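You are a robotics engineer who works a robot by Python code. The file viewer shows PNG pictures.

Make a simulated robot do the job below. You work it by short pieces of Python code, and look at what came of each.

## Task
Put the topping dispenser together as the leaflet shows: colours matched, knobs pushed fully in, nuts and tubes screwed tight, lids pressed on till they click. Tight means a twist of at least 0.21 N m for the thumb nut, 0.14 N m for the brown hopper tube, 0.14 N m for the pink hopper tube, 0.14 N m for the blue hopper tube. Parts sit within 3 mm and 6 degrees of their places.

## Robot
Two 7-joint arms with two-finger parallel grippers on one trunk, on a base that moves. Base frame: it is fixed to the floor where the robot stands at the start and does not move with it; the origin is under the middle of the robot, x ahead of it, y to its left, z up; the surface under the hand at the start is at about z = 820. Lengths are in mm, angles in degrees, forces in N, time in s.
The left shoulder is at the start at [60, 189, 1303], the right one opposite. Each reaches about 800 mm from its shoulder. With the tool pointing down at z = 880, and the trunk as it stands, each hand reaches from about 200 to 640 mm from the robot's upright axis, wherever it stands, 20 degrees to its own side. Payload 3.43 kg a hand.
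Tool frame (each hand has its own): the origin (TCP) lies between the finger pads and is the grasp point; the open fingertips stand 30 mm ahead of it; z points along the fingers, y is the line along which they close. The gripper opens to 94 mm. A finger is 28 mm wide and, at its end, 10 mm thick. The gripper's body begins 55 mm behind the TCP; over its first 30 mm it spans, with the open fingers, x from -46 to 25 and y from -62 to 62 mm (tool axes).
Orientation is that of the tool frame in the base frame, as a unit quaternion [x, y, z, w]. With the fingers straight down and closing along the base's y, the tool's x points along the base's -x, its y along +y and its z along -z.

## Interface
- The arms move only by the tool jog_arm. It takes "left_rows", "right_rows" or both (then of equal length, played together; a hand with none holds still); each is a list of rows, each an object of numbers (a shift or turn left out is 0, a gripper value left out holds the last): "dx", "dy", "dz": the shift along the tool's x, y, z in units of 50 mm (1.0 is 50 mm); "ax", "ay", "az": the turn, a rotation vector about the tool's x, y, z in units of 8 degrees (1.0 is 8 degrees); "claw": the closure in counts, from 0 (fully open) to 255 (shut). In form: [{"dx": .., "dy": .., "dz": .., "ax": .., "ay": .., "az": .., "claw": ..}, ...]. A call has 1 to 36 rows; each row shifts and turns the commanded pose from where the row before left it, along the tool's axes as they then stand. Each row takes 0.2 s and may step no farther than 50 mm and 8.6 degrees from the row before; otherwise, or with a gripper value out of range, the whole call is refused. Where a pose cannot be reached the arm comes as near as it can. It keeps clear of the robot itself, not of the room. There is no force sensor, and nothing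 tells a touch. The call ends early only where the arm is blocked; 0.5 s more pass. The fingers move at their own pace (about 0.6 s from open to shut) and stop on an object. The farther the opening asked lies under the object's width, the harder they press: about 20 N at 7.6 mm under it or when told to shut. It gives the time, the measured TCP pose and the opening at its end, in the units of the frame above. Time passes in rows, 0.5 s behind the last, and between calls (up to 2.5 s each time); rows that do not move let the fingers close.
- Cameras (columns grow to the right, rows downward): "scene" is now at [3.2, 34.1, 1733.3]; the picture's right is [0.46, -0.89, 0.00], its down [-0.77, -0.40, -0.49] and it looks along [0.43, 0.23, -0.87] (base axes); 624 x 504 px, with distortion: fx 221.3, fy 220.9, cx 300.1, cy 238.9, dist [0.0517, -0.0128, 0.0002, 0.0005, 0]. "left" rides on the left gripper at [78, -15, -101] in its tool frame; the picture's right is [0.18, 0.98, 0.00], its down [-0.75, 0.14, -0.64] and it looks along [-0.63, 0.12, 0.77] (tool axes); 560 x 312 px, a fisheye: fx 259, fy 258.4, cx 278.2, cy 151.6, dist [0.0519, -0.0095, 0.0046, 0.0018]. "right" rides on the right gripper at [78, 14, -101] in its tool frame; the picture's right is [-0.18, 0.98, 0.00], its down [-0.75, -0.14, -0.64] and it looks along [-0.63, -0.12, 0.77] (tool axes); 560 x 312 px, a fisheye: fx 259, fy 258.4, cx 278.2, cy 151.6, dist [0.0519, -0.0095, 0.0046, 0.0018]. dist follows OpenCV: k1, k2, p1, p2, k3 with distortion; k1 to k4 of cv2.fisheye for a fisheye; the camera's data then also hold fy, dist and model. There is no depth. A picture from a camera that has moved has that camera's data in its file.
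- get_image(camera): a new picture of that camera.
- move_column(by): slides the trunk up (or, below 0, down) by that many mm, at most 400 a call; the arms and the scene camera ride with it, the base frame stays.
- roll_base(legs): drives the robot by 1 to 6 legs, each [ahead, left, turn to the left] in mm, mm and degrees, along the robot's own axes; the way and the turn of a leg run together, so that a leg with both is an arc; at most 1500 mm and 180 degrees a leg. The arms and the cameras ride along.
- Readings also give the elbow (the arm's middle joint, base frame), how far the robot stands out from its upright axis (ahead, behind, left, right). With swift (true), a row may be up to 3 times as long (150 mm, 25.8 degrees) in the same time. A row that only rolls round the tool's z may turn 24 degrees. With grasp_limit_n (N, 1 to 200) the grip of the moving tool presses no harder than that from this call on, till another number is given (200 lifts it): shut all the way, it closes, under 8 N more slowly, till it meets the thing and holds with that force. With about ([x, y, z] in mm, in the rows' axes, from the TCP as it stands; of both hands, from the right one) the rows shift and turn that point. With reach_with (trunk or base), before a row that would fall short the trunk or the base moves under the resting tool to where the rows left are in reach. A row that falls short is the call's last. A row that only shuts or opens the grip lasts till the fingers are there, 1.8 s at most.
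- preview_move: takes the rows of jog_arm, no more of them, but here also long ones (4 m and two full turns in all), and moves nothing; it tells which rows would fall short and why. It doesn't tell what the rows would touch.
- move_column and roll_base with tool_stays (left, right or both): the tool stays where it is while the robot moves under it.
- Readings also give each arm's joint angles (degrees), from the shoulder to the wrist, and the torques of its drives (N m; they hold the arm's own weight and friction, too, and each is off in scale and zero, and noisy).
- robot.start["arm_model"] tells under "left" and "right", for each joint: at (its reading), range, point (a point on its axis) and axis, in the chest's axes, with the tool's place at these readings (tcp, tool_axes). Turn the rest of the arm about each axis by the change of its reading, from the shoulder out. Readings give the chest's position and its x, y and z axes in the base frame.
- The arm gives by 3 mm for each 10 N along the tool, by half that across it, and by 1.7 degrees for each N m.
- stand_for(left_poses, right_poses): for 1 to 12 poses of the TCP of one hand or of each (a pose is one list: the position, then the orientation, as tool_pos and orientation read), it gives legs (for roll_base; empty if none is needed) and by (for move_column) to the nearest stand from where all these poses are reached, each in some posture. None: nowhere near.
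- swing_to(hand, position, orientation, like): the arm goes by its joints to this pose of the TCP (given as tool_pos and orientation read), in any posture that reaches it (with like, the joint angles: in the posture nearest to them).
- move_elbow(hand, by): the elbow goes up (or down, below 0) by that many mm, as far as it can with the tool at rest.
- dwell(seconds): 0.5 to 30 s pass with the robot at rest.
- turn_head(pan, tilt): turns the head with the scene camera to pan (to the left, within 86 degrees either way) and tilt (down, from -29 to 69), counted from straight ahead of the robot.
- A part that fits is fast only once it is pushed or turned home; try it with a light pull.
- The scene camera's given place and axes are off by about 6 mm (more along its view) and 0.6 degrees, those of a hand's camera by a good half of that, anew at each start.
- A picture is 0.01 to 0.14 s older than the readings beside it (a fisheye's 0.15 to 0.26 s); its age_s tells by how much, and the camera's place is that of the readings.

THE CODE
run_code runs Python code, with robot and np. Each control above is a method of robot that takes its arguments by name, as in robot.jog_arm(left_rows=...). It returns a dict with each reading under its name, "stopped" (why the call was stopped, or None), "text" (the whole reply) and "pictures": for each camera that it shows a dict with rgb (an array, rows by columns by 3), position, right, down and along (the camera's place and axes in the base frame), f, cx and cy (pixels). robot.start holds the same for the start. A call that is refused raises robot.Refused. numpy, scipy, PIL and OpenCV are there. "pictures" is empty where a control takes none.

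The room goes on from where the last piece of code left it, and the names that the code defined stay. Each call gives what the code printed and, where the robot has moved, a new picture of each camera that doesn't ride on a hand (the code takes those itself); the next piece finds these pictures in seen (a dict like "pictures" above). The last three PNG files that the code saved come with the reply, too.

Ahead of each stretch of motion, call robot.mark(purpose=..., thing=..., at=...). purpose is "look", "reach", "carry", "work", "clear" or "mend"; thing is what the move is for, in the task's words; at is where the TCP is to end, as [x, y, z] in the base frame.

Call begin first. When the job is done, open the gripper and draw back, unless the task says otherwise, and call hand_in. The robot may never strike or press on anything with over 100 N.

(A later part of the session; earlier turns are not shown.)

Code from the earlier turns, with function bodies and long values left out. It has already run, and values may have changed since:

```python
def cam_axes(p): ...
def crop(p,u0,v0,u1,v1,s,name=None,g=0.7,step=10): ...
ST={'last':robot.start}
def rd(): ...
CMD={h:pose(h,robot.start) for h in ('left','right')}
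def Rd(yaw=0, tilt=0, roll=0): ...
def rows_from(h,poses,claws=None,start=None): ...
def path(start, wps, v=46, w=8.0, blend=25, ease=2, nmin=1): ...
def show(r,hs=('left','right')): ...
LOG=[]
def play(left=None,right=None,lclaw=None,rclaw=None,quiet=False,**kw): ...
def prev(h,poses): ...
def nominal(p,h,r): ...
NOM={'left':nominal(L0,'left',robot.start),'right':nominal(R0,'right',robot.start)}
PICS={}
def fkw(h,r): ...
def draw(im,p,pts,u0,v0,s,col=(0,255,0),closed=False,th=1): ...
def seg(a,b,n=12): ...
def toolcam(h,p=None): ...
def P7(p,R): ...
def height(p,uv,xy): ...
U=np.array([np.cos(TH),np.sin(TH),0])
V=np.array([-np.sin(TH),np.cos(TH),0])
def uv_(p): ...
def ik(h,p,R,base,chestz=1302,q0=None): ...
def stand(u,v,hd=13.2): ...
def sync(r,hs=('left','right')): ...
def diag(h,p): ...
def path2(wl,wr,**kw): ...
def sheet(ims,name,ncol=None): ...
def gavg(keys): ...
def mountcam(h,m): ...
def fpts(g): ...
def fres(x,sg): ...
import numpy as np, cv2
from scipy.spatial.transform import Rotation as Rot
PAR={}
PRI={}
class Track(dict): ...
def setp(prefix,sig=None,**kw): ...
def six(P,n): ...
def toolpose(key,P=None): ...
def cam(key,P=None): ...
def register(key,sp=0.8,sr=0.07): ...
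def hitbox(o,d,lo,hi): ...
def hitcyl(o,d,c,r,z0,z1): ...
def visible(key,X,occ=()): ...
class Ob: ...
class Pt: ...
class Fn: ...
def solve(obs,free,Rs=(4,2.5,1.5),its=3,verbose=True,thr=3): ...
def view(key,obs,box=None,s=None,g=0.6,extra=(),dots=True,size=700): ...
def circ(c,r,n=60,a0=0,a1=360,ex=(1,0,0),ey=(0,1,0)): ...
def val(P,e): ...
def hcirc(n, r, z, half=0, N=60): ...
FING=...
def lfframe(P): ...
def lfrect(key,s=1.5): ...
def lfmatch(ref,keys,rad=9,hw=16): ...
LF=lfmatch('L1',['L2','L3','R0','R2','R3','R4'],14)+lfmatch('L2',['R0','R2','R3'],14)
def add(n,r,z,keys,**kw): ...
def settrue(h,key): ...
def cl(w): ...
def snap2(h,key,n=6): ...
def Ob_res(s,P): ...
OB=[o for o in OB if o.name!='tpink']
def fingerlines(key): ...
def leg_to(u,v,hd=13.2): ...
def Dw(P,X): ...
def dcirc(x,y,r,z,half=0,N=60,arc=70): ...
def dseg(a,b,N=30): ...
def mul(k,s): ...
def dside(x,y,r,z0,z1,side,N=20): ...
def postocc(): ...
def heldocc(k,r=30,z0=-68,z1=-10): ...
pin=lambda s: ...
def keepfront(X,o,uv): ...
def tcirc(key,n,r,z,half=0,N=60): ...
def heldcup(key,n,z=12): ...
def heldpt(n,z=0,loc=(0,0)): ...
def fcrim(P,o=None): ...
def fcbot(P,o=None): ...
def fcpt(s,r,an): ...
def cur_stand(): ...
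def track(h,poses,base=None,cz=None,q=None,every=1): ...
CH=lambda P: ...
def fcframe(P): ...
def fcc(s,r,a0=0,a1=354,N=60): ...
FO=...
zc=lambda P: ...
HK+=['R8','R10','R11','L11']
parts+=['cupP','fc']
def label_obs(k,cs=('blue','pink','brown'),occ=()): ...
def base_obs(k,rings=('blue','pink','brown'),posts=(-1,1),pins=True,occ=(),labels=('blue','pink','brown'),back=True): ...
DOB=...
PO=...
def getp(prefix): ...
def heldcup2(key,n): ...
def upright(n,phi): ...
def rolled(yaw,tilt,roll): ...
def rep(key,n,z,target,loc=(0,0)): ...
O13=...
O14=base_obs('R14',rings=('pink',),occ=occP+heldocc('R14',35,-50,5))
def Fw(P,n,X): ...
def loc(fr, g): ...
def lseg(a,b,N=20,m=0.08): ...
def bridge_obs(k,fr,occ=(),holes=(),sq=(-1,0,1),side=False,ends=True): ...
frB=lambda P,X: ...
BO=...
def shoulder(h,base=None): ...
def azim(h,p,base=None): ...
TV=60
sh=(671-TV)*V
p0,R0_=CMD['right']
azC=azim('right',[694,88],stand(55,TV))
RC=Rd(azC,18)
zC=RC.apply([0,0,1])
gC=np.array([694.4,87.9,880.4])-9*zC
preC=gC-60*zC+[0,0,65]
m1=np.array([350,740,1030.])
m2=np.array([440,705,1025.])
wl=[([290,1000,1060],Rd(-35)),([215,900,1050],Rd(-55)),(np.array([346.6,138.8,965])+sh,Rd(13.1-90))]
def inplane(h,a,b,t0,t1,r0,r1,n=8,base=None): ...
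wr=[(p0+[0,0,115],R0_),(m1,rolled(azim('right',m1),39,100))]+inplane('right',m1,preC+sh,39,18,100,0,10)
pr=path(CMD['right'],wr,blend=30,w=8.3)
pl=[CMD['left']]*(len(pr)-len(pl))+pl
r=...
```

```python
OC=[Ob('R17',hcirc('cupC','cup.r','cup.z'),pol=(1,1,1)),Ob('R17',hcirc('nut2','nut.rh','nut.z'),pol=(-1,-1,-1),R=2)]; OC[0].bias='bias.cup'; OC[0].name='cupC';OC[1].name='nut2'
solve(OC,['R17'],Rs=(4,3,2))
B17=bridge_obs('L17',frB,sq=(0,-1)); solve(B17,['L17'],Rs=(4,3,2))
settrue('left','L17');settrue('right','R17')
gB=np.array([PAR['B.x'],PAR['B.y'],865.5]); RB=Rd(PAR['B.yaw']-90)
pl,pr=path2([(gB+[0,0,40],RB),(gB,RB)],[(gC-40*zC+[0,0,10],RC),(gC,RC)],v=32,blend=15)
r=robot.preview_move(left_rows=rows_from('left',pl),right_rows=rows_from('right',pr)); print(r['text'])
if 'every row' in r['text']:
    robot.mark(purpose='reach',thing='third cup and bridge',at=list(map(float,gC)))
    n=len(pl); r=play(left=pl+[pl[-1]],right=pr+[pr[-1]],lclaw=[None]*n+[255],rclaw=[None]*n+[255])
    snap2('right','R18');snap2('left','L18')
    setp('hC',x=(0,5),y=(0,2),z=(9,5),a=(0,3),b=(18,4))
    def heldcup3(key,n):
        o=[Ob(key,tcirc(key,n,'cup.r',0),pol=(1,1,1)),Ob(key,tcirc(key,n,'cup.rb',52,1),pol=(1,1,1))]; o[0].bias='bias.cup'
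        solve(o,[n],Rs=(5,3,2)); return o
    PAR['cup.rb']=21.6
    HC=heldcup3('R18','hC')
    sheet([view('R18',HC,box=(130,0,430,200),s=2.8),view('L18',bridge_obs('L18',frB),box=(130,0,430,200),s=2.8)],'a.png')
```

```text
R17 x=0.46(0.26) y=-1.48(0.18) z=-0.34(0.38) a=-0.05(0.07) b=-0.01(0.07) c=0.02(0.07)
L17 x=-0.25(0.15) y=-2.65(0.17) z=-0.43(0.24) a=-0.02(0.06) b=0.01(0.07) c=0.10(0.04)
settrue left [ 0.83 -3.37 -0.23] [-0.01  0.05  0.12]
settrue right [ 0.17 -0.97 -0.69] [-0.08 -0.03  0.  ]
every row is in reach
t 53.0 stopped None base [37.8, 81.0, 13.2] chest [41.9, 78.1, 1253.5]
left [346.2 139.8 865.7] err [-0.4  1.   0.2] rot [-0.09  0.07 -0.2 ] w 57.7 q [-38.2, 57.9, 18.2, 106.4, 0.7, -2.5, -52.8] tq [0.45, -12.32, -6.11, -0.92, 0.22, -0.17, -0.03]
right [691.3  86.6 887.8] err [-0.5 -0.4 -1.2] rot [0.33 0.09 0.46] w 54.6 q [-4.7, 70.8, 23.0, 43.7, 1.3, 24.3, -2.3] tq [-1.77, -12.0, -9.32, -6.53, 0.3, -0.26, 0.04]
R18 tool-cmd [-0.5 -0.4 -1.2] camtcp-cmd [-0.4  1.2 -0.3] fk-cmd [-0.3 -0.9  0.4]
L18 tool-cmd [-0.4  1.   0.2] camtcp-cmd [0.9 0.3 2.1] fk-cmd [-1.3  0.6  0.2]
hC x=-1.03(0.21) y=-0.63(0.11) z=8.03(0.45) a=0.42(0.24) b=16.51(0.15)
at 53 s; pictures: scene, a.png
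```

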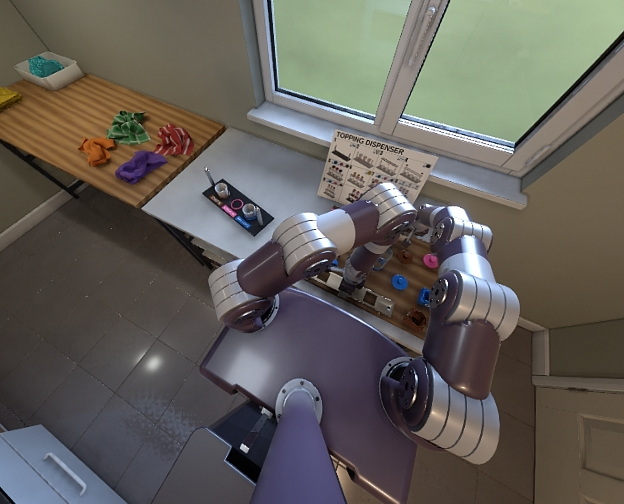

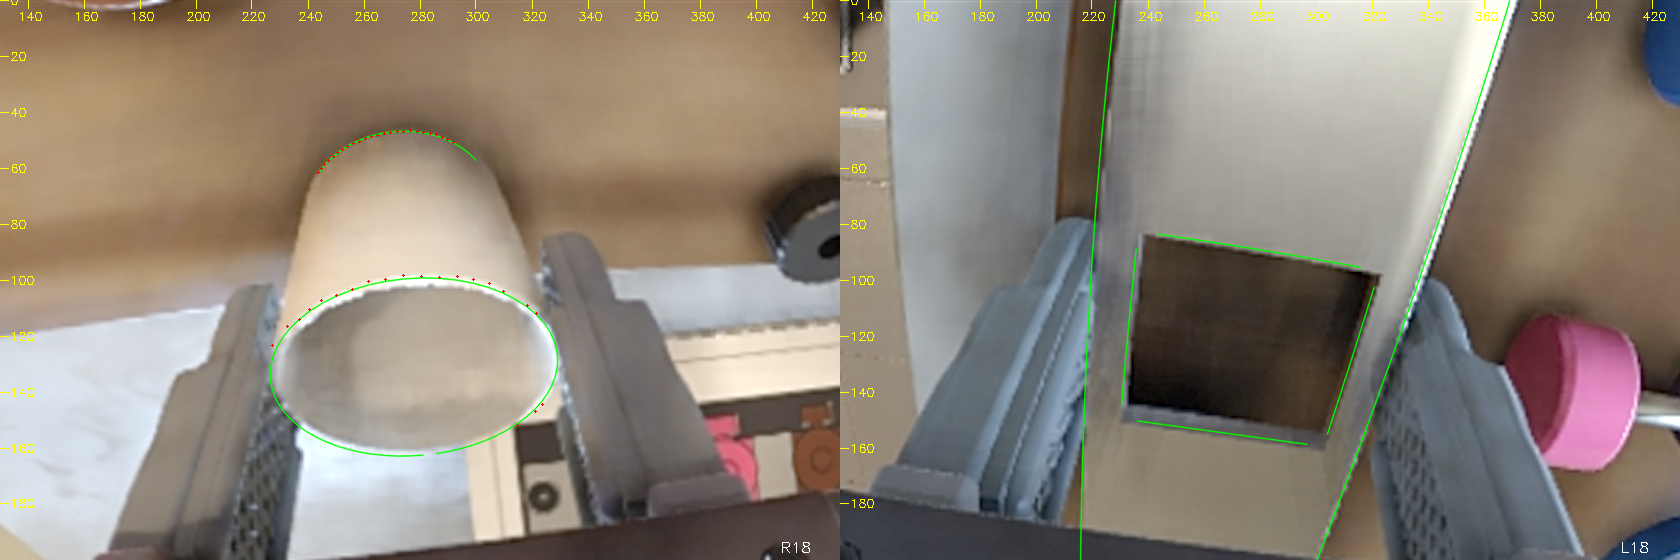

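```python
DV=671; sh=(DV-69)*V
ringp=Dw(PAR,[0,0,PAR['Dm.zb']]); azP=azim('right',ringp,stand(55,DV)); RP=Rd(azP,17)
seat=ringp-RP.apply([-1+52*np.sin(np.radians(17)),-0.6,8+52*np.cos(np.radians(17))]); print(azP,seat)
tl=450*U+960*V+[0,0,1015]-sh; tr=seat+[0,0,145]-sh
pl,pr=path2([(CMD['left'][0]+[0,0,120],RB),(tl,Rd(-90.5))],[(CMD['right'][0]+[-8,-3,135],RC),(tr,RP)],v=36,blend=35,ease=3)
r=robot.preview_move(left_rows=rows_from('left',pl),right_rows=rows_from('right',pr)); print(len(pl),r['text'])
if 'every row' in r['text']:
    robot.mark(purpose='carry',thing='third cup and bridge',at=list(map(float,seat+[0,0,145])))
    r=play(left=pl,right=pr)
    snap2('right','R19');snap2('left','L19')
    if r['left_gripper_width']>50 and r['right_gripper_width']>45:
        r=robot.roll_base(legs=[leg_to(55,DV)]); sync(r); show(r); leg_to(55,DV)
        snap2('right','R20');snap2('left','L20')
        sheet([view('R20',[],box=(0,0,560,200),s=3),view('L20',[],box=(0,0,560,200),s=3)],'a.png',1)
```

```text
38.33439460022586 [342.48697028 766.47098504 891.7119532 ]
16 every row is in reach
t 57.4 stopped None base [37.8, 81.0, 13.2] chest [40.1, 80.0, 1250.4]
left [ 357.2  454.8 1015. ] err [0.8 3.5 0. ] rot [ 0.08 -0.24 -0.15] w 57.7 q [17.2, 33.6, 13.2, 114.3, 0.2, 18.6, -121.2] tq [-0.04, -11.33, -7.86, -3.33, 0.02, -0.08, 0.07]
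right [ 479.2  179.4 1038.5] err [-0.8 -1.   1.8] rot [ 0.14 -0.24  0.03] w 54.6 q [-25.5, 20.1, 38.5, 92.0, -0.4, 12.1, 0.8] tq [-2.23, -7.55, -8.92, -5.82, 0.16, -0.18, 0.06]
R19 tool-cmd [-0.8 -1.   1.8] camtcp-cmd [ 0.2 -1.3  0.6] fk-cmd [-2.3 -2.6  1.7]
L19 tool-cmd [0.8 3.5 0. ] camtcp-cmd [2.  0.8 0.5] fk-cmd [-1.5  0.7  1.7]
at [55. 69.] heading 13.2
t 60.7 stopped None base [-95.3, 665.4, 13.2] chest [-97.4, 667.8, 1250.8]
left [ 219.5 1039.5 1014.9] err [0. 0. 0.] rot [0. 0. 0.] w 57.7 q [16.9, 33.6, 13.2, 114.3, 0.0, 18.5, -120.8] tq [-0.47, -11.59, -7.96, -3.24, 0.08, -0.07, 0.04]
right [ 341.5  765.6 1037.9] err [0. 0. 0.] rot [0. 0. 0.] w 54.6 q [-25.3, 20.0, 38.5, 92.1, -0.1, 12.1, 0.3] tq [-1.49, -8.03, -8.63, -5.62, 0.14, -0.21, 0.02]
at [ 57. 671.] heading 13.19
R20 tool-cmd [0. 0. 0.] camtcp-cmd [ 1.4 -0.2  0.6] fk-cmd [-0.7 -1.9  1.2]
L20 tool-cmd [0. 0. 0.] camtcp-cmd [ 2.3 -1.6  0.3] fk-cmd [-0.8 -1.6  1.4]
at 61 s; pictures: scene, a.png
```

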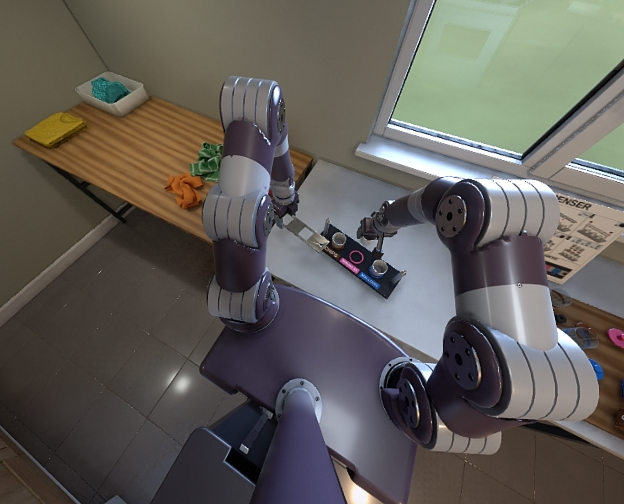

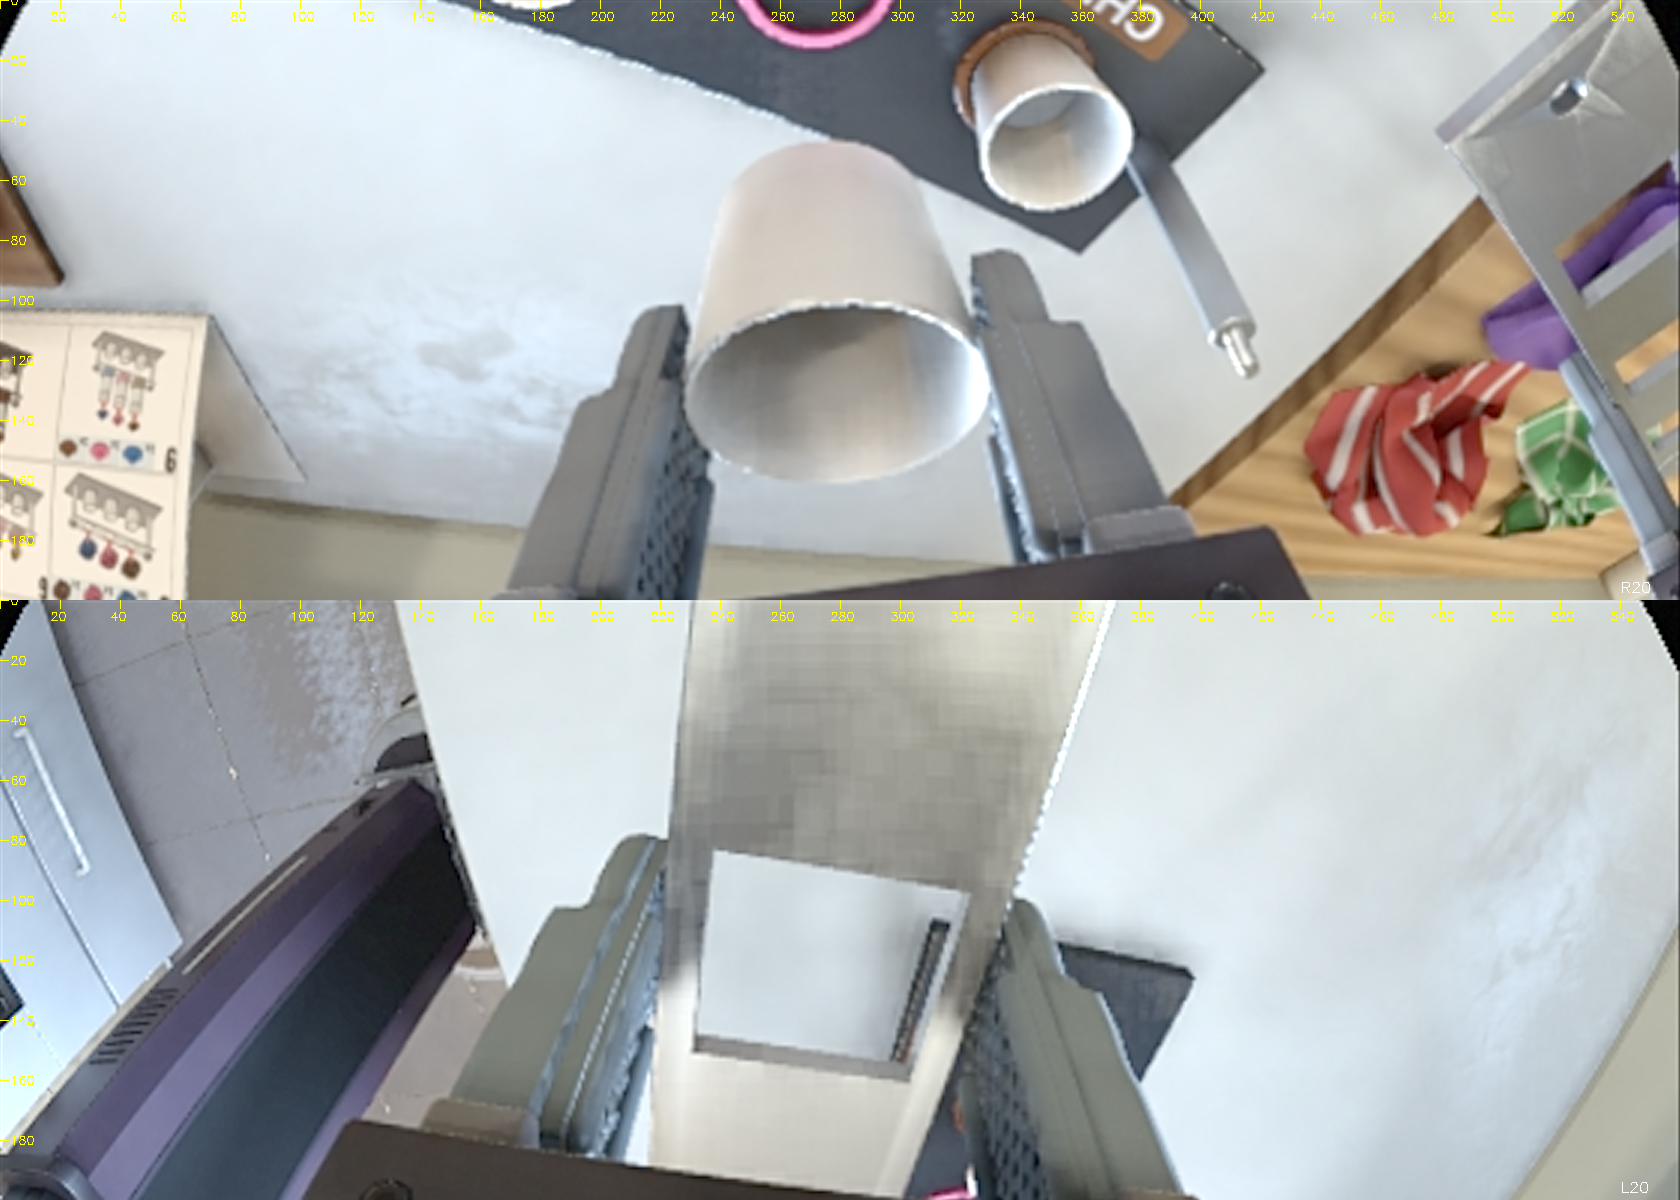

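```python
occC=[(Dw(PAR,[0,s*95.2,0])[:2],28,833,886) for s in(-1,1)]
def held_occ(k,n,h=52,r=29):
    tp,tR=toolpose(k); a=tp+tR.apply(heldpt(n,0)); return [(a[:2],r,a[2]-h,a[2]+2)]
HC=heldcup3('R20','hC')
O20=base_obs('R20',rings=('pink',),posts=(1,),occ=occC+held_occ('R20','hC')); solve(O20,['R20'],Rs=(4,3,2))
e=rep('R20','hC',52,ringp)
robot.mark(purpose='carry',thing='cup',at=list(map(float,CMD['right'][0]-e)))
r=play(right=path(CMD['right'],[(CMD['right'][0]-e+[0,0,14],CMD['right'][1])],v=38))
snap2('right','R21'); HC=heldcup3('R21','hC')
O21=base_obs('R21',rings=('pink',),occ=occC+held_occ('R21','hC')); solve(O21,['R21'],Rs=(4,3,2)); e=rep('R21','hC',52,ringp)
tq0=np.array(rd()['right_joint torques'])
if np.abs(e[:2]).max()<3:
    tgt=CMD['right'][0]-e+[0,0,-0.5]
    r=play(right=path(CMD['right'],[(tgt+[0,0,7],CMD['right'][1]),(tgt,CMD['right'][1])],v=8,ease=1,blend=3))
    snap2('right','R22'); HC=heldcup3('R22','hC')
    O22=base_obs('R22',rings=('pink',),occ=occC+held_occ('R22','hC')); solve(O22,['R22'],Rs=(4,3,2)); e=rep('R22','hC',52,ringp)
    print(np.array(rd()['right_joint torques'])-tq0)
    sheet([view('R22',O22+HC,box=(40,0,560,200),s=3)],'a.png',1)
```

```text
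hC x=-2.33(0.29) y=-0.52(0.14) z=10.68(0.49) a=-0.82(0.37) b=17.74(0.21)
R20 x=1.51(0.26) y=-3.12(0.33) z=-0.78(0.34) a=-0.10(0.06) b=0.01(0.06) c=-0.02(0.05)
R20 part-target [  2.02  -2.72 143.53] axis lean deg [-0.88  0.06] true-cmd [ 2.21 -3.21 -0.5 ]
t 62.8 stopped None base [-101.9, 663.3, 13.1] chest [-96.1, 664.8, 1250.9]
right [341.  766.9 907.5] err [ 1.5 -1.4 -0.9] rot [ 0.23  0.08 -0.07] w 54.6 q [-26.1, 35.4, 52.7, 73.1, -6.1, 1.5, 7.1] tq [-2.51, -8.67, -8.04, -4.63, 0.13, -0.23, 0.03]
R21 tool-cmd [ 1.5 -1.4 -0.9] camtcp-cmd [ 1.6 -0.4  0.8] fk-cmd [-0.3 -2.1  2. ]
hC x=-1.50(0.35) y=-0.82(0.13) z=9.36(0.79) a=-0.67(0.24) b=17.37(0.24)
R21 x=-1.12(0.09) y=-0.81(0.13) z=-0.43(0.14) a=-0.02(0.05) b=-0.03(0.06) c=0.10(0.03)
R21 part-target [-2.21  0.94 15.08] axis lean deg [-0.54  0.44] true-cmd [ 0.45 -1.7  -0.45]
t 63.7 stopped None base [-101.9, 663.3, 13.1] chest [-96.0, 664.8, 1250.9]
right [341.6 768.  893.1] err [-0.1  0.6  0.3] rot [0.18 0.18 0.04] w 54.6 q [-25.9, 37.5, 54.9, 68.9, -7.7, 1.4, 8.5] tq [-1.76, -9.11, -7.82, -4.85, 0.12, -0.3, 0.07]
R22 tool-cmd [-0.1  0.6  0.3] camtcp-cmd [ 0.7  0.6 -0.7] fk-cmd [-0.1 -1.5  2. ]
hC x=-1.71(0.23) y=-0.93(0.10) z=9.37(0.50) a=-0.26(0.22) b=16.80(0.17)
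R22 x=-0.04(0.10) y=-1.38(0.20) z=0.43(0.20) a=-0.02(0.05) b=-0.02(0.07) c=0.02(0.04)
R22 part-target [0.66 0.89 0.24] axis lean deg [0.13 0.39] true-cmd [ 0.27 -0.78  0.25]
[ 0.75 -0.44  0.22 -0.22 -0.01 -0.07  0.04]
at 64 s; pictures: scene, a.png
```

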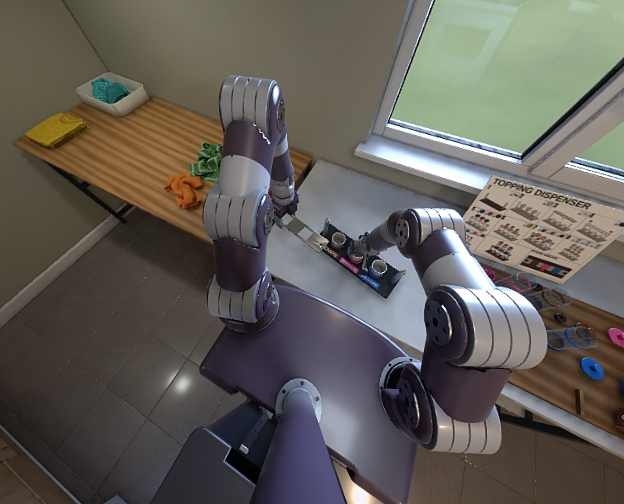

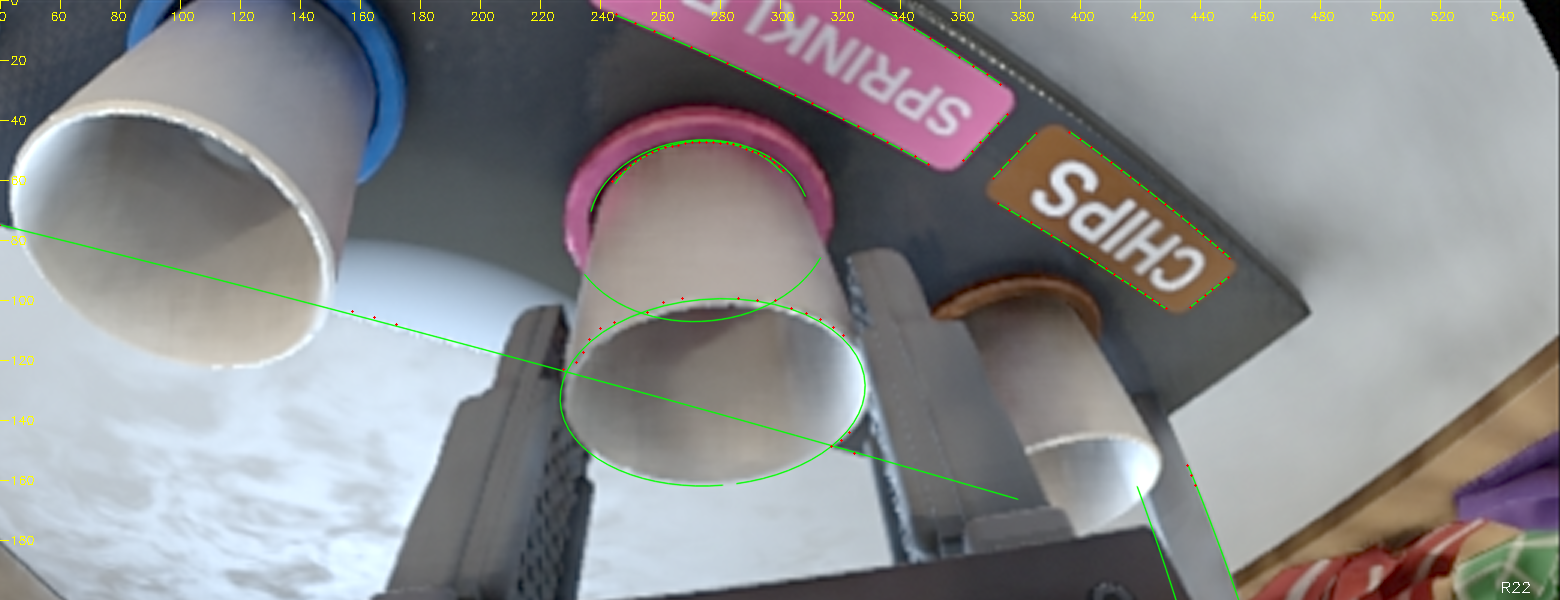

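```python
robot.mark(purpose='clear',thing='cup',at=[370,570,1050])
r=play(right=[CMD['right']],rclaw=cl(72),quiet=True)
p0,R0_=CMD['right']
pr=path(CMD['right'],[(p0+[0,0,45],R0_),(p0+[3,2,135],Rd(azP,6)),([370,570,1050],Rd(13))],blend=30)
r=prev('right',pr)
if 'every row' in r['text']:
    r=play(right=pr,rclaw=[None]*4+[0])
    snap2('right','R23'); snap2('left','L23')
occC=[(Dw(PAR,[0,s*95.2,0])[:2],28,833,886) for s in(-1,0,1)]
def pin_obs(k,ss): return [Ob(k,dcirc('Dm.px',mul('Dm.py',s),'Dm.rs','Dm.zs',0,N=24),'pin',R=1.5) for s in ss]
O23=base_obs('R23',rings=(),occ=occC)+pin_obs('R23',(-1,)); solve(O23,['R23'],Rs=(4,3,2))
# bridge in the left hand
def Hfr(key,n):
    def fr(P,X):
        tp,tR=toolpose(key,P); Q=Rot.from_rotvec(np.radians([P[n+'.a'],P[n+'.b'],P[n+'.c']]))*HB0[n]
        return tp+tR.apply(np.array([P[n+'.x'],P[n+'.y'],P[n+'.z']])+Q.apply(np.array(X,float)))
    return fr
HB0={'hBr':Rd(-90).inv()}
setp('hBr',x=(0,3),y=(0,1),z=(14,3),a=(0,2),b=(0,2),c=(0,1))
HBO=bridge_obs('L23',Hfr('L23','hBr'),sq=(0,),ends=False); solve(HBO,['hBr'],Rs=(4,3,2))
sheet([view('R23',O23,box=(100,0,560,200),s=3),view('L23',HBO,box=(100,0,560,200),s=3)],'a.png',1)
```

```text
every row is in reach
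t 66.6 stopped None base [-101.9, 663.3, 13.1] chest [-96.0, 664.3, 1251.7]
right [ 369.9  568.3 1049.6] err [-0.1 -1.7 -0.4] rot [ 0.1   0.13 -0.48] w 93.5 q [1.7, 19.6, 33.7, 95.0, 0.4, 31.7, -1.5] tq [-1.91, -7.44, -8.24, -5.65, 0.22, 0.25, 0.05]
R23 tool-cmd [-0.1 -1.7 -0.4] camtcp-cmd [-0.2 -2.2 -0.9] fk-cmd [-0.7 -2.7  1.3]
L23 tool-cmd [ 1.9 -0.4 -0.6] camtcp-cmd [ 2.3 -4.5  0.8] fk-cmd [-0.7 -3.2  2.3]
R23 x=0.45(0.20) y=2.56(0.16) z=1.99(0.42) a=0.04(0.05) b=0.06(0.05) c=0.40(0.03)
hBr x=-1.30(0.11) y=0.16(0.05) z=15.30(0.16) a=0.36(0.45) b=-1.33(0.18) c=-0.00(0.08)
at 67 s; pictures: scene, a.png
```

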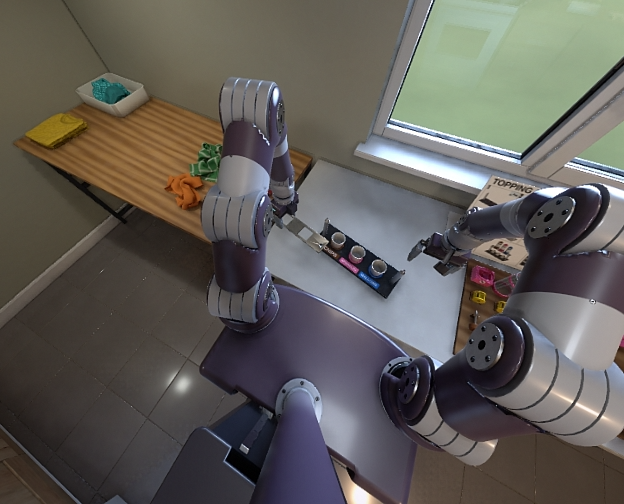

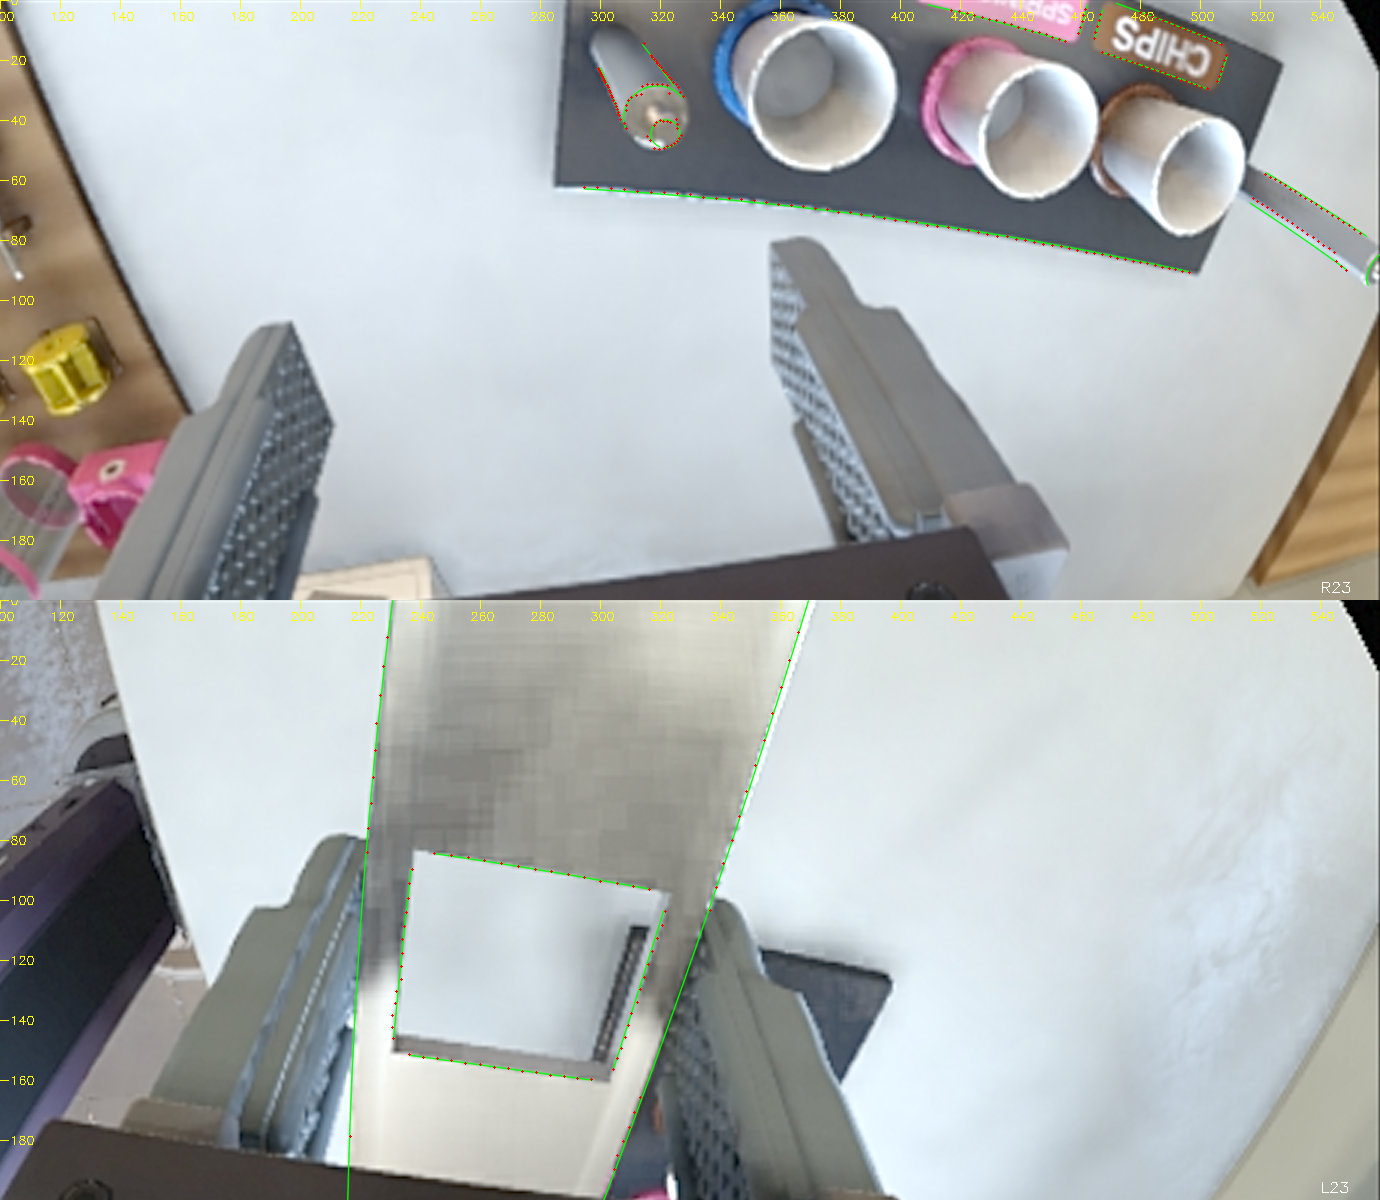

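```python
r=rd()
for h,k in (('right','R23'),('left','L23')):
    f,F=fkw(h,r); p=PICS[k]; t,R=NOM[h]; Rc=Rot.from_matrix(cam_axes(p).T)*R.inv()
    for nm,Q in (('fk',F),('tool',p['tool'][1]),('cam',Rc)): print(h,nm,np.round(np.degrees((Q*CMD[h][1].inv()).as_rotvec()),2))
def edge_obs(k,occ=()):
    oc=list(occ)+postocc(); out=[]
    for s in(-1,1): out.append(Ob(k,dseg((mul('Dm.hx2',-.9),mul('Dm.hy',s),'Dm.zb'),(mul('Dm.hx',.9),mul('Dm.hy',s),'Dm.zb'),20),'end%d'%s,occ=oc,sel=lambda X,o,uv,s=s:np.full(len(X),(o[1]-X[0,1])*s<-5)))
    return out
O16=base_obs('L16',rings=('pink',),occ=occC[::2],posts=())
solve(O16,['L16'],Rs=(4,3,2))
NEW=O13+O14+O16+O20+O21+O22+O23+edge_obs('R23')+edge_obs('R13')+edge_obs('R14')+edge_obs('L7')+edge_obs('R7')
cupsD=[]
for s,n in ((-1,'cupP'),(0,'cupQ'),(1,'cupR')):
    if n!='cupP': c=Dw(PAR,[0,s*95.2,0]); setp(n,x=c[0],y=c[1],z=(884,2))
    o=Ob('R23',hcirc(n,'cup.r','cupP.z'),n,pol=(1,1,1)); o.bias='bias.cup'; cupsD.append(o)
for k,n in (('R20','cupR'),('R13','cupP'),('L16','cupR'),('R21','cupP')):
    o=Ob(k,hcirc(n,'cup.r','cupP.z',-1),n,pol=(1,1,1)); o.bias='bias.cup'; cupsD.append(o)
DOB+=NEW+cupsD; HK+=['R13','R14','L16','R17','L17','R20','R21','R22','R23']; parts+=['cupQ','cupR','B','Bm']
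BO+=B17; OB+=OC
solve(OB+LF+FING+DOB+FO+PO+BO,parts+HK+['mleft','mright','g','lf','D','Dm'],Rs=(3,2,1.5),verbose=False,its=2)
for n in ('cup','cupP','cupQ','cupR','D','Dm','Bm','mleft','mright')+tuple(HK): print(n,getp(n))
```

```text
right fk [ 0.25  0.1  -0.36]
right tool [ 0.1   0.13 -0.48]
right cam [-0.01  0.12 -0.37]
left fk [0.22 0.01 0.13]
left tool [ 0.16 -0.    0.  ]
left cam [0.19 0.08 0.06]
L16 x=-0.15(0.17) y=0.88(0.22) z=-0.21(0.32) a=-0.01(0.06) b=-0.06(0.06) c=0.09(0.05)
cup r=27.24 z=880.25 rb=22.20 zb=830.88
cupP x=346.21 y=673.77 z=881.85
cupQ x=344.06 y=768.53 z=884.00
cupR x=345.74 y=864.01 z=884.00
D x=345.23 y=768.44 yaw=-0.48
Dm pitch=95.25 ro=28.81 ri=24.07 zr=836.31 zb=831.37 py=165.32 px=-0.07 rp=8.98 zp=943.40 rs=3.83 zs=958.94 hx=63.24 hx2=63.57 hy=183.25 l0=-60.36 l1=-36.38 lw=43.09 zt=819.62 zo=835.00
Bm hw=29.04 hl=179.71 hs=21.28 hsy=21.29 t=5.63 rh=4.28 pitch=94.90 py=164.61
mleft x=-1.85 y=3.28 z=2.91 a=-0.07 b=-0.04 c=-0.03
mright x=2.81 y=-0.85 z=-1.31 a=-0.25 b=-0.14 c=-0.22
L0 x=0.33 y=-0.17 z=-0.44 a=-0.14 b=0.01 c=-0.01
L1 x=-0.36 y=0.78 z=0.27 a=0.01 b=-0.00 c=0.01
L2 x=-0.47 y=0.54 z=-0.97 a=-0.00 b=0.03 c=0.04
L3 x=-0.96 y=-0.50 z=-0.03 a=0.02 b=0.02 c=-0.02
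L4 x=-0.95 y=-0.88 z=0.07 a=-0.03 b=-0.05 c=-0.07
R0 x=0.18 y=-0.13 z=0.16 a=0.01 b=-0.05 c=-0.12
R2 x=1.30 y=0.68 z=-0.47 a=-0.01 b=0.02 c=0.00
R3 x=0.54 y=-0.05 z=1.76 a=0.02 b=-0.01 c=0.02
R4 x=1.15 y=0.41 z=-1.73 a=0.02 b=0.02 c=-0.03
L5 x=-0.70 y=0.08 z=0.60 a=0.08 b=-0.10 c=-0.02
R5 x=0.04 y=0.92 z=-0.42 a=0.02 b=0.13 c=-0.02
L6 x=-1.09 y=-0.04 z=0.50 a=-0.03 b=0.04 c=-0.00
R6 x=-0.42 y=-0.20 z=-0.42 a=-0.01 b=0.01 c=0.01
L7 x=0.54 y=-0.52 z=0.08 a=0.08 b=-0.05 c=-0.07
R7 x=0.94 y=-0.07 z=-0.14 a=-0.04 b=0.03 c=-0.05
R8 x=0.03 y=0.83 z=-0.24 a=-0.09 b=-0.03 c=-0.10
R10 x=0.45 y=0.62 z=-0.61 a=-0.04 b=-0.04 c=-0.02
R11 x=-0.82 y=0.18 z=0.60 a=0.07 b=-0.02 c=0.02
L11 x=-0.74 y=1.34 z=-0.29 a=-0.00 b=0.04 c=0.12
R13 x=0.69 y=-0.16 z=1.29 a=0.02 b=-0.02 c=-0.15
R14 x=0.28 y=-0.06 z=-0.20 a=0.01 b=0.10 c=-0.00
L16 x=-0.29 y=1.17 z=-0.80 a=-0.01 b=-0.06 c=0.06
R17 x=0.19 y=-1.30 z=-0.15 a=-0.02 b=-0.01 c=0.00
L17 x=-0.31 y=-2.00 z=-0.83 a=-0.01 b=0.01 c=0.05
R20 x=1.19 y=-2.93 z=-1.29 a=-0.09 b=-0.02 c=-0.01
R21 x=-1.29 y=-0.42 z=-0.87 a=-0.02 b=-0.04 c=0.01
R22 x=-0.07 y=-0.81 z=-0.17 a=-0.01 b=-0.02 c=-0.02
R23 x=0.66 y=2.71 z=1.54 a=0.11 b=0.07 c=0.41
at 67 s; pictures: none, as the robot has not moved
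```

```python
sheet([crop(PICS[k],285,95,410,200,6,g=0.6) for k in ('L20','L23')]+[crop(PICS[k],40,0,200,130,4.7,g=0.6) for k in ('L20','L23')],'a.png',2)
def shift(a,b,box):
    A=PICS[a]['rgb'].mean(2).astype(np.float32);B=PICS[b]['rgb'].mean(2).astype(np.float32); u0,v0,u1,v1=box
    M=np.array([[1,0,u0],[0,1,v0]],np.float32)
    cc,M=cv2.findTransformECC(A[v0:v1,u0:u1],B,M,cv2.MOTION_TRANSLATION,(3,100,1e-5),None,3); return round(cc,3),np.round(M[:,2]-[u0,v0],2)
for box in ((365,110,410,150),(0,30,70,130),(470,40,540,140),(125,0,145,30),(510,130,555,190),(235,85,300,145)):
    try: print(box,shift('L20','L23',box))
    except Exception as e: print(box,'fail')
for r_ in LOG[-7:]: print(r_['time'],r_['left_tool_pos'],r_['left_joint angles'],r_['chest position'],r_['robot x, y, heading'],np.round(r_['chest axes'][0],4))
```

```text
(365, 110, 410, 150) (0.996, array([-0.2 ,  1.32]))
(0, 30, 70, 130) (0.997, array([0.19, 0.27]))
(470, 40, 540, 140) (0.623, array([-0.14,  0.42]))
(125, 0, 145, 30) (0.996, array([ 0.27, -0.1 ]))
(510, 130, 555, 190) (0.988, array([-0.5 ,  0.72]))
(235, 85, 300, 145) (0.991, array([0.24, 0.15]))
53.0 [346.2, 139.8, 865.7] [-38.2, 57.9, 18.2, 106.4, 0.7, -2.5, -52.8] [41.9, 78.1, 1253.5] [37.8, 81.0, 13.2] [ 0.9736  0.2283 -0.0022]
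57.4 [357.2, 454.8, 1015.0] [17.2, 33.6, 13.2, 114.3, 0.2, 18.6, -121.2] [40.1, 80.0, 1250.4] [37.8, 81.0, 13.2] [ 0.9736  0.2283 -0.0018]
60.7 [219.5, 1039.5, 1014.9] [16.9, 33.6, 13.2, 114.3, 0.0, 18.5, -120.8] [-97.4, 667.8, 1250.8] [-95.3, 665.4, 13.2] [ 0.9736  0.2281 -0.0019]
62.8 [219.6, 1037.2, 1015.6] [17.2, 34.5, 11.5, 115.3, 0.2, 18.4, -121.1] [-96.1, 664.8, 1250.9] [-101.9, 663.3, 13.1] [ 0.9736  0.2281 -0.0019]
63.7 [219.6, 1037.2, 1015.6] [17.2, 34.5, 11.5, 115.3, 0.2, 18.4, -121.1] [-96.0, 664.8, 1250.9] [-101.9, 663.3, 13.1] [ 0.9736  0.228  -0.002 ]
64.2 [219.6, 1037.2, 1015.5] [17.2, 34.5, 11.5, 115.3, 0.2, 18.4, -121.1] [-96.0, 664.8, 1250.9] [-101.9, 663.3, 13.1] [ 0.9736  0.2281 -0.002 ]
66.6 [221.4, 1039.1, 1014.3] [17.2, 32.5, 15.5, 112.9, 0.2, 18.8, -121.1] [-96.0, 664.3, 1251.7] [-101.9, 663.3, 13.1] [ 0.9736  0.2281 -0.002 ]
at 67 s; pictures: a.png
```

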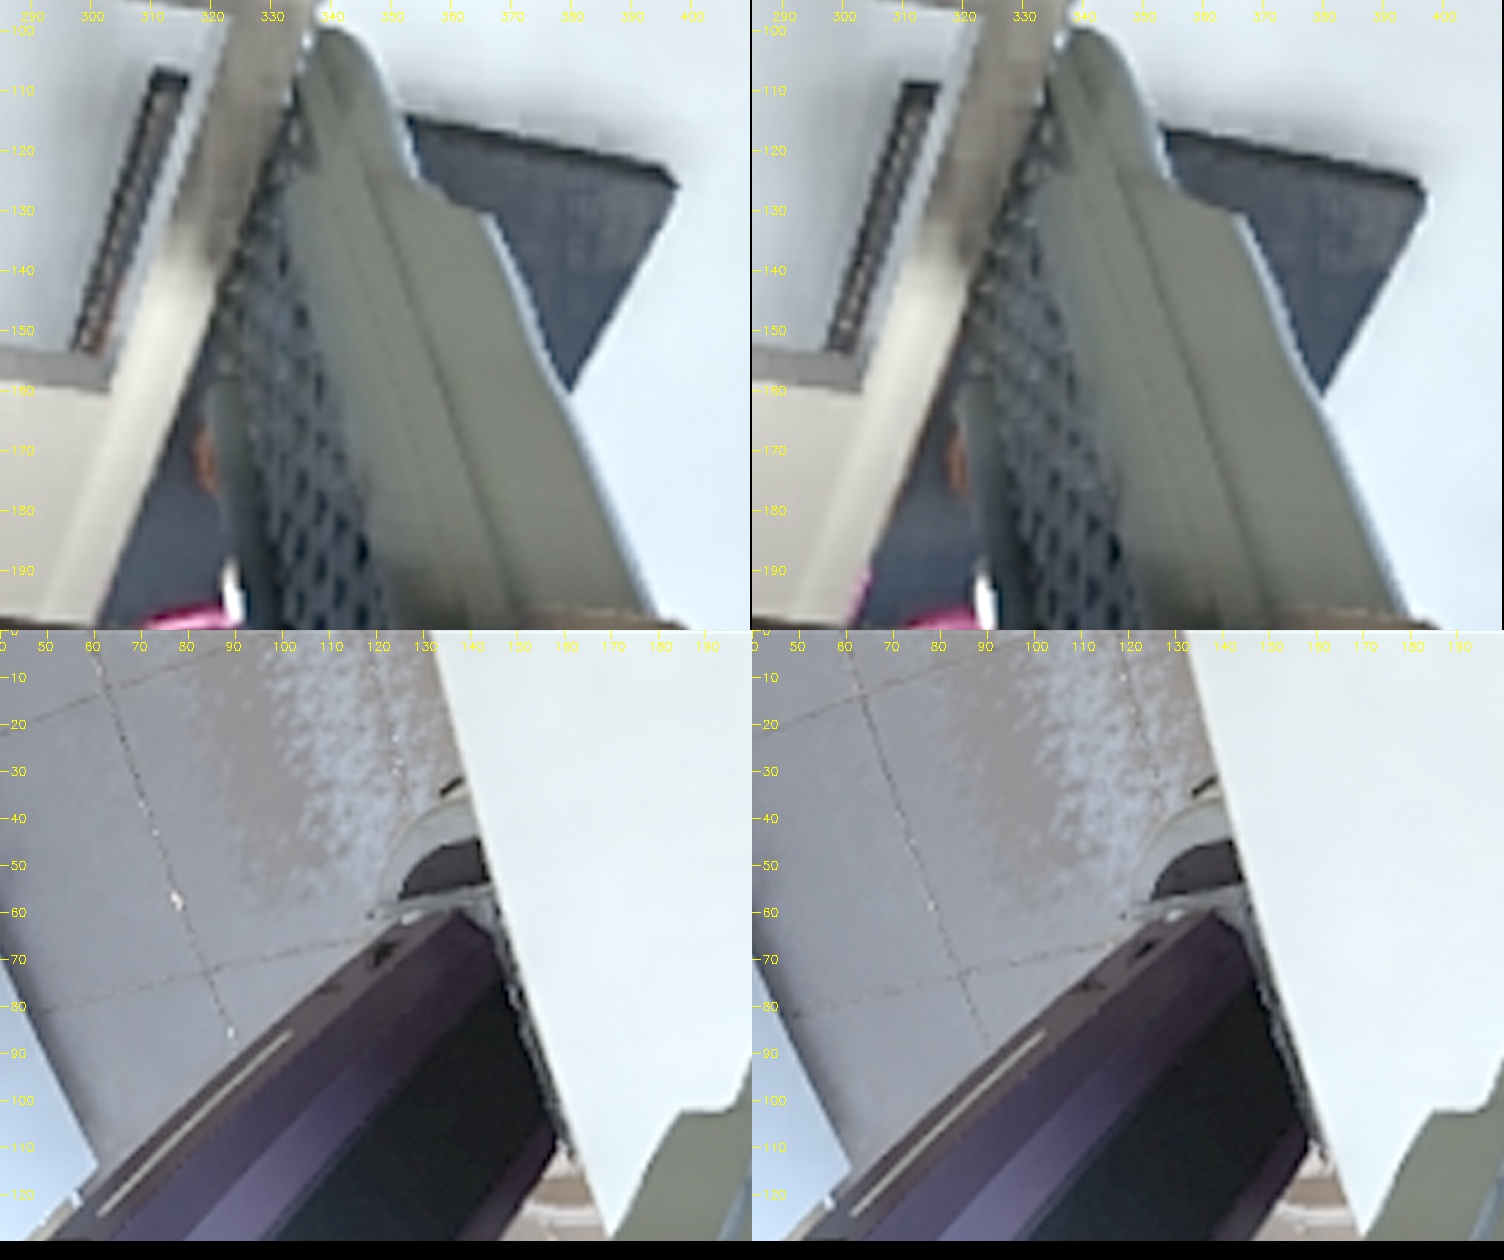

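```python
snap2('right','R24');snap2('left','L24')
print(PICS['R24']['position']-PICS['R23']['position'],PICS['R24']['age_s'],PICS['R23']['age_s'])
for box in ((280,10,340,70),(470,10,530,95),(100,100,150,180)): print(box,shift('R23','R24',box))
print(shift('L23','L24',(365,110,410,150)))
```

```text
R24 tool-cmd [-0.1 -1.7 -0.4] camtcp-cmd [-0.2 -2.2 -0.9] fk-cmd [-0.7 -2.7  1.3]
L24 tool-cmd [ 1.9 -0.4 -0.6] camtcp-cmd [ 2.3 -4.5  0.8] fk-cmd [-0.7 -3.2  2.3]
[0. 0. 0.] 0.17 0.17
(280, 10, 340, 70) (1.0, array([-0.03,  0.  ]))
(470, 10, 530, 95) (1.0, array([-0.  ,  0.02]))
(100, 100, 150, 180) (0.999, array([-0.01,  0.02]))
(1.0, array([-0.  , -0.02]))
at 67 s; pictures: none, as the robot has not moved
```

```python
r=robot.dwell(seconds=0.5); ST['last']=r; show(r)
snap2('right','R24');snap2('left','L24')
for box in ((280,10,340,70),(470,10,530,95),(100,100,150,180)): print(box,shift('R23','R24',box))
print(shift('L23','L24',(365,110,410,150)))
```

```text
t 67.1 stopped None base [-101.9, 663.3, 13.1] chest [-96.0, 664.3, 1251.7]
left [ 221.4 1039.1 1014.3] err [ 1.9 -0.4 -0.6] rot [ 0.16 -0.    0.  ] w 57.7 q [17.2, 32.5, 15.5, 112.9, 0.2, 18.8, -121.1] tq [-0.09, -11.54, -8.14, -3.19, 0.01, -0.11, 0.06]
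right [ 370.   568.4 1049.6] err [ 0.  -1.6 -0.4] rot [-0.01  0.11 -0.37] w 93.5 q [1.6, 19.6, 33.7, 95.0, 0.1, 31.7, -1.2] tq [-2.02, -7.34, -8.44, -5.0, 0.19, 0.17, 0.02]
R24 tool-cmd [ 0.  -1.6 -0.4] camtcp-cmd [-0.2 -1.9 -0.9] fk-cmd [-0.7 -2.7  1.4]
L24 tool-cmd [ 1.9 -0.4 -0.6] camtcp-cmd [ 2.3 -4.5  0.8] fk-cmd [-0.6 -3.2  2.3]
(280, 10, 340, 70) (0.99, array([ 2.7 , -0.51]))
(470, 10, 530, 95) (0.996, array([ 3.38, -0.92]))
(100, 100, 150, 180) (0.953, array([ 3.07, -0.28]))
(1.0, array([0.02, 0.15]))
at 67 s; pictures: scene
```

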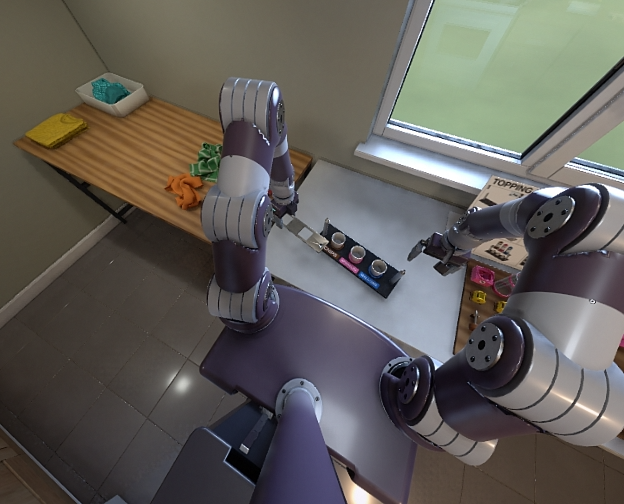

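```python
for k in ['L1','L2','R2','L3','R3','L4','R4','L6','R6','L7','R7','R8','R11','L11','R13','R14','L16','R17','L17','R20','R21','R22','R23']:
    for c in 'xyz': PRI[k+'.'+c]=(0,1.5)
    for c in 'abc': PRI[k+'.'+c]=(0,0.15)
O24=base_obs('R24',rings=(),occ=occC)+pin_obs('R24',(-1,))+edge_obs('R24'); solve(O24,['R24'],Rs=(4,3,2))
O15=base_obs('R15',rings=('pink',),occ=occC[::2])+pin_obs('R15',(1,))+edge_obs('R15'); solve(O15,['R15'],Rs=(4,3,2))
DOB+=O24+O15; HK+=['R24','R15']
def bigsolve(names=(),**kw):
    solve(OB+LF+FING+DOB+FO+PO+BO,parts+HK+['mleft','mright','g','lf','D','Dm'],verbose=False,**(kw or dict(Rs=(2,1.5),its=2)))
    for n in names: print(n,getp(n))
bigsolve(('cup','cupP','cupQ','cupR','D','Dm','Bm','mleft','mright','R24','R15','R10','L0','R0','L5','R5','nut','nut1','nut2'))
HBO=bridge_obs('L24',Hfr('L24','hBr'),sq=(0,),ends=False); solve(HBO,['hBr'],Rs=(3,2))
```

```text
R24 x=1.40(0.20) y=0.56(0.15) z=-0.30(0.42) a=-0.01(0.05) b=-0.06(0.05) c=-0.00(0.03)
R15 x=0.05(0.03) y=0.43(0.08) z=-2.10(0.07) a=0.10(0.05) b=-0.01(0.03) c=-0.07(0.02)
cup r=27.22 z=879.96 rb=22.17 zb=830.71
cupP x=346.51 y=673.73 z=881.70
cupQ x=344.38 y=768.39 z=884.00
cupR x=345.83 y=863.93 z=884.00
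D x=345.47 y=768.38 yaw=-0.45
Dm pitch=95.28 ro=28.81 ri=24.07 zr=836.18 zb=831.25 py=165.33 px=-0.00 rp=8.98 zp=943.14 rs=3.95 zs=958.71 hx=63.26 hx2=63.78 hy=183.86 l0=-60.38 l1=-36.41 lw=43.11 zt=819.70 zo=835.00
Bm hw=29.02 hl=179.67 hs=21.26 hsy=21.28 t=5.64 rh=4.29 pitch=94.88 py=164.57
mleft x=-2.30 y=3.43 z=3.37 a=-0.05 b=-0.06 c=-0.01
mright x=2.29 y=-0.98 z=-0.81 a=-0.26 b=-0.14 c=-0.23
R24 x=1.28 y=0.47 z=0.04 a=0.01 b=-0.04 c=0.03
R15 x=0.33 y=0.27 z=-1.72 a=0.04 b=-0.04 c=-0.05
R10 x=0.25 y=0.40 z=-0.32 a=-0.03 b=-0.03 c=0.02
L0 x=0.14 y=-0.43 z=-0.20 a=-0.11 b=0.02 c=0.02
R0 x=0.07 y=-0.23 z=0.40 a=0.00 b=-0.02 c=-0.09
L5 x=-0.77 y=-0.29 z=0.64 a=0.07 b=-0.10 c=-0.01
R5 x=-0.11 y=0.73 z=-0.31 a=0.02 b=0.12 c=-0.02
nut r=13.74 z=846.20 rh=3.56
nut1 x=606.66 y=103.52
nut2 x=677.03 y=192.03
hBr x=-1.58(0.11) y=0.21(0.05) z=16.31(0.16) a=-0.01(0.45) b=-1.25(0.17) c=-0.12(0.08)
at 67 s; pictures: none, as the robot has not moved
```

```python
def go(h,wps,hold=2,claw=None,quiet=False,pk={},**kw):
    ps=path(CMD[h],wps,**kw); ps=ps+[ps[-1]]*hold
    return play(**{h:ps,h[0]+'claw':claw},quiet=quiet,**pk)
def tool_for(n,pos,Rw):
    Q=Rot.from_rotvec(np.radians([PAR[n+'.a'],PAR[n+'.b'],PAR[n+'.c']]))*HB0[n]; R=Rw*Q.inv()
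    return np.array(pos)-R.apply([PAR[n+'.x'],PAR[n+'.y'],PAR[n+'.z']]),R
def Rz(a): return Rot.from_euler('z',a,degrees=True)
CMD['left']=(np.mean([PICS['L24']['est'][0],PICS['L20']['est'][0]],0),PICS['L24']['est'][1])
hp,hR=tool_for('hBr',Dw(PAR,[0,0,PAR['Dm.zs']+10+5.7]),Rz(PAR['D.yaw'])); print(hp)
wps=[(hp+[0,40,15],hR),(hp,hR)]
r=prev('left',path(CMD['left'],wps))
robot.mark(purpose='carry',thing='bridge',at=list(map(float,hp)))
r=go('left',wps,v=38,ease=3)
snap2('left','L25');snap2('right','R25')
def Gfr(n):
    def fr(P,X): return np.array([P[n+'.x'],P[n+'.y'],P[n+'.z']])+(Rz(P[n+'.yaw'])*Rot.from_rotvec(np.radians([P[n+'.a'],P[n+'.b'],0]))).apply(np.array(X,float))
    return fr
setp('Bw',x=(345.5,5),y=(768.4,5),z=(974.4,5),yaw=(-0.45,1),a=(0,2),b=(0,1))
sheet([view('R25',bridge_obs('R25',Gfr('Bw'),holes=(-1,)),box=(240,0,560,130),s=5),view('L25',[],box=(100,0,450,200),s=3)],'a.png',1)
```

```text
[345.2795872  769.60364257 990.75259187]
every row is in reach
t 70.6 stopped None base [-101.9, 663.3, 13.1] chest [-95.2, 662.0, 1251.2]
left [344.1 769.6 991.3] err [-1.2 -0.   0.5] rot [-0.19 -0.24 -0.24] w 57.7 q [-25.7, 46.6, 11.6, 91.9, -2.3, 29.8, -76.1] tq [0.13, -13.99, -9.73, -4.48, -0.05, -0.02, 0.07]
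L25 tool-cmd [-1.2 -0.   0.5] camtcp-cmd [ 0.8 -0.6  0.7] fk-cmd [-2.3 -1.6  1.6]
R25 tool-cmd [ 0.7 -2.5 -0.9] camtcp-cmd [ 1.5 -3.3 -1. ] fk-cmd [ 0.4 -4.7  1.3]
at 71 s; pictures: scene, a.png
```

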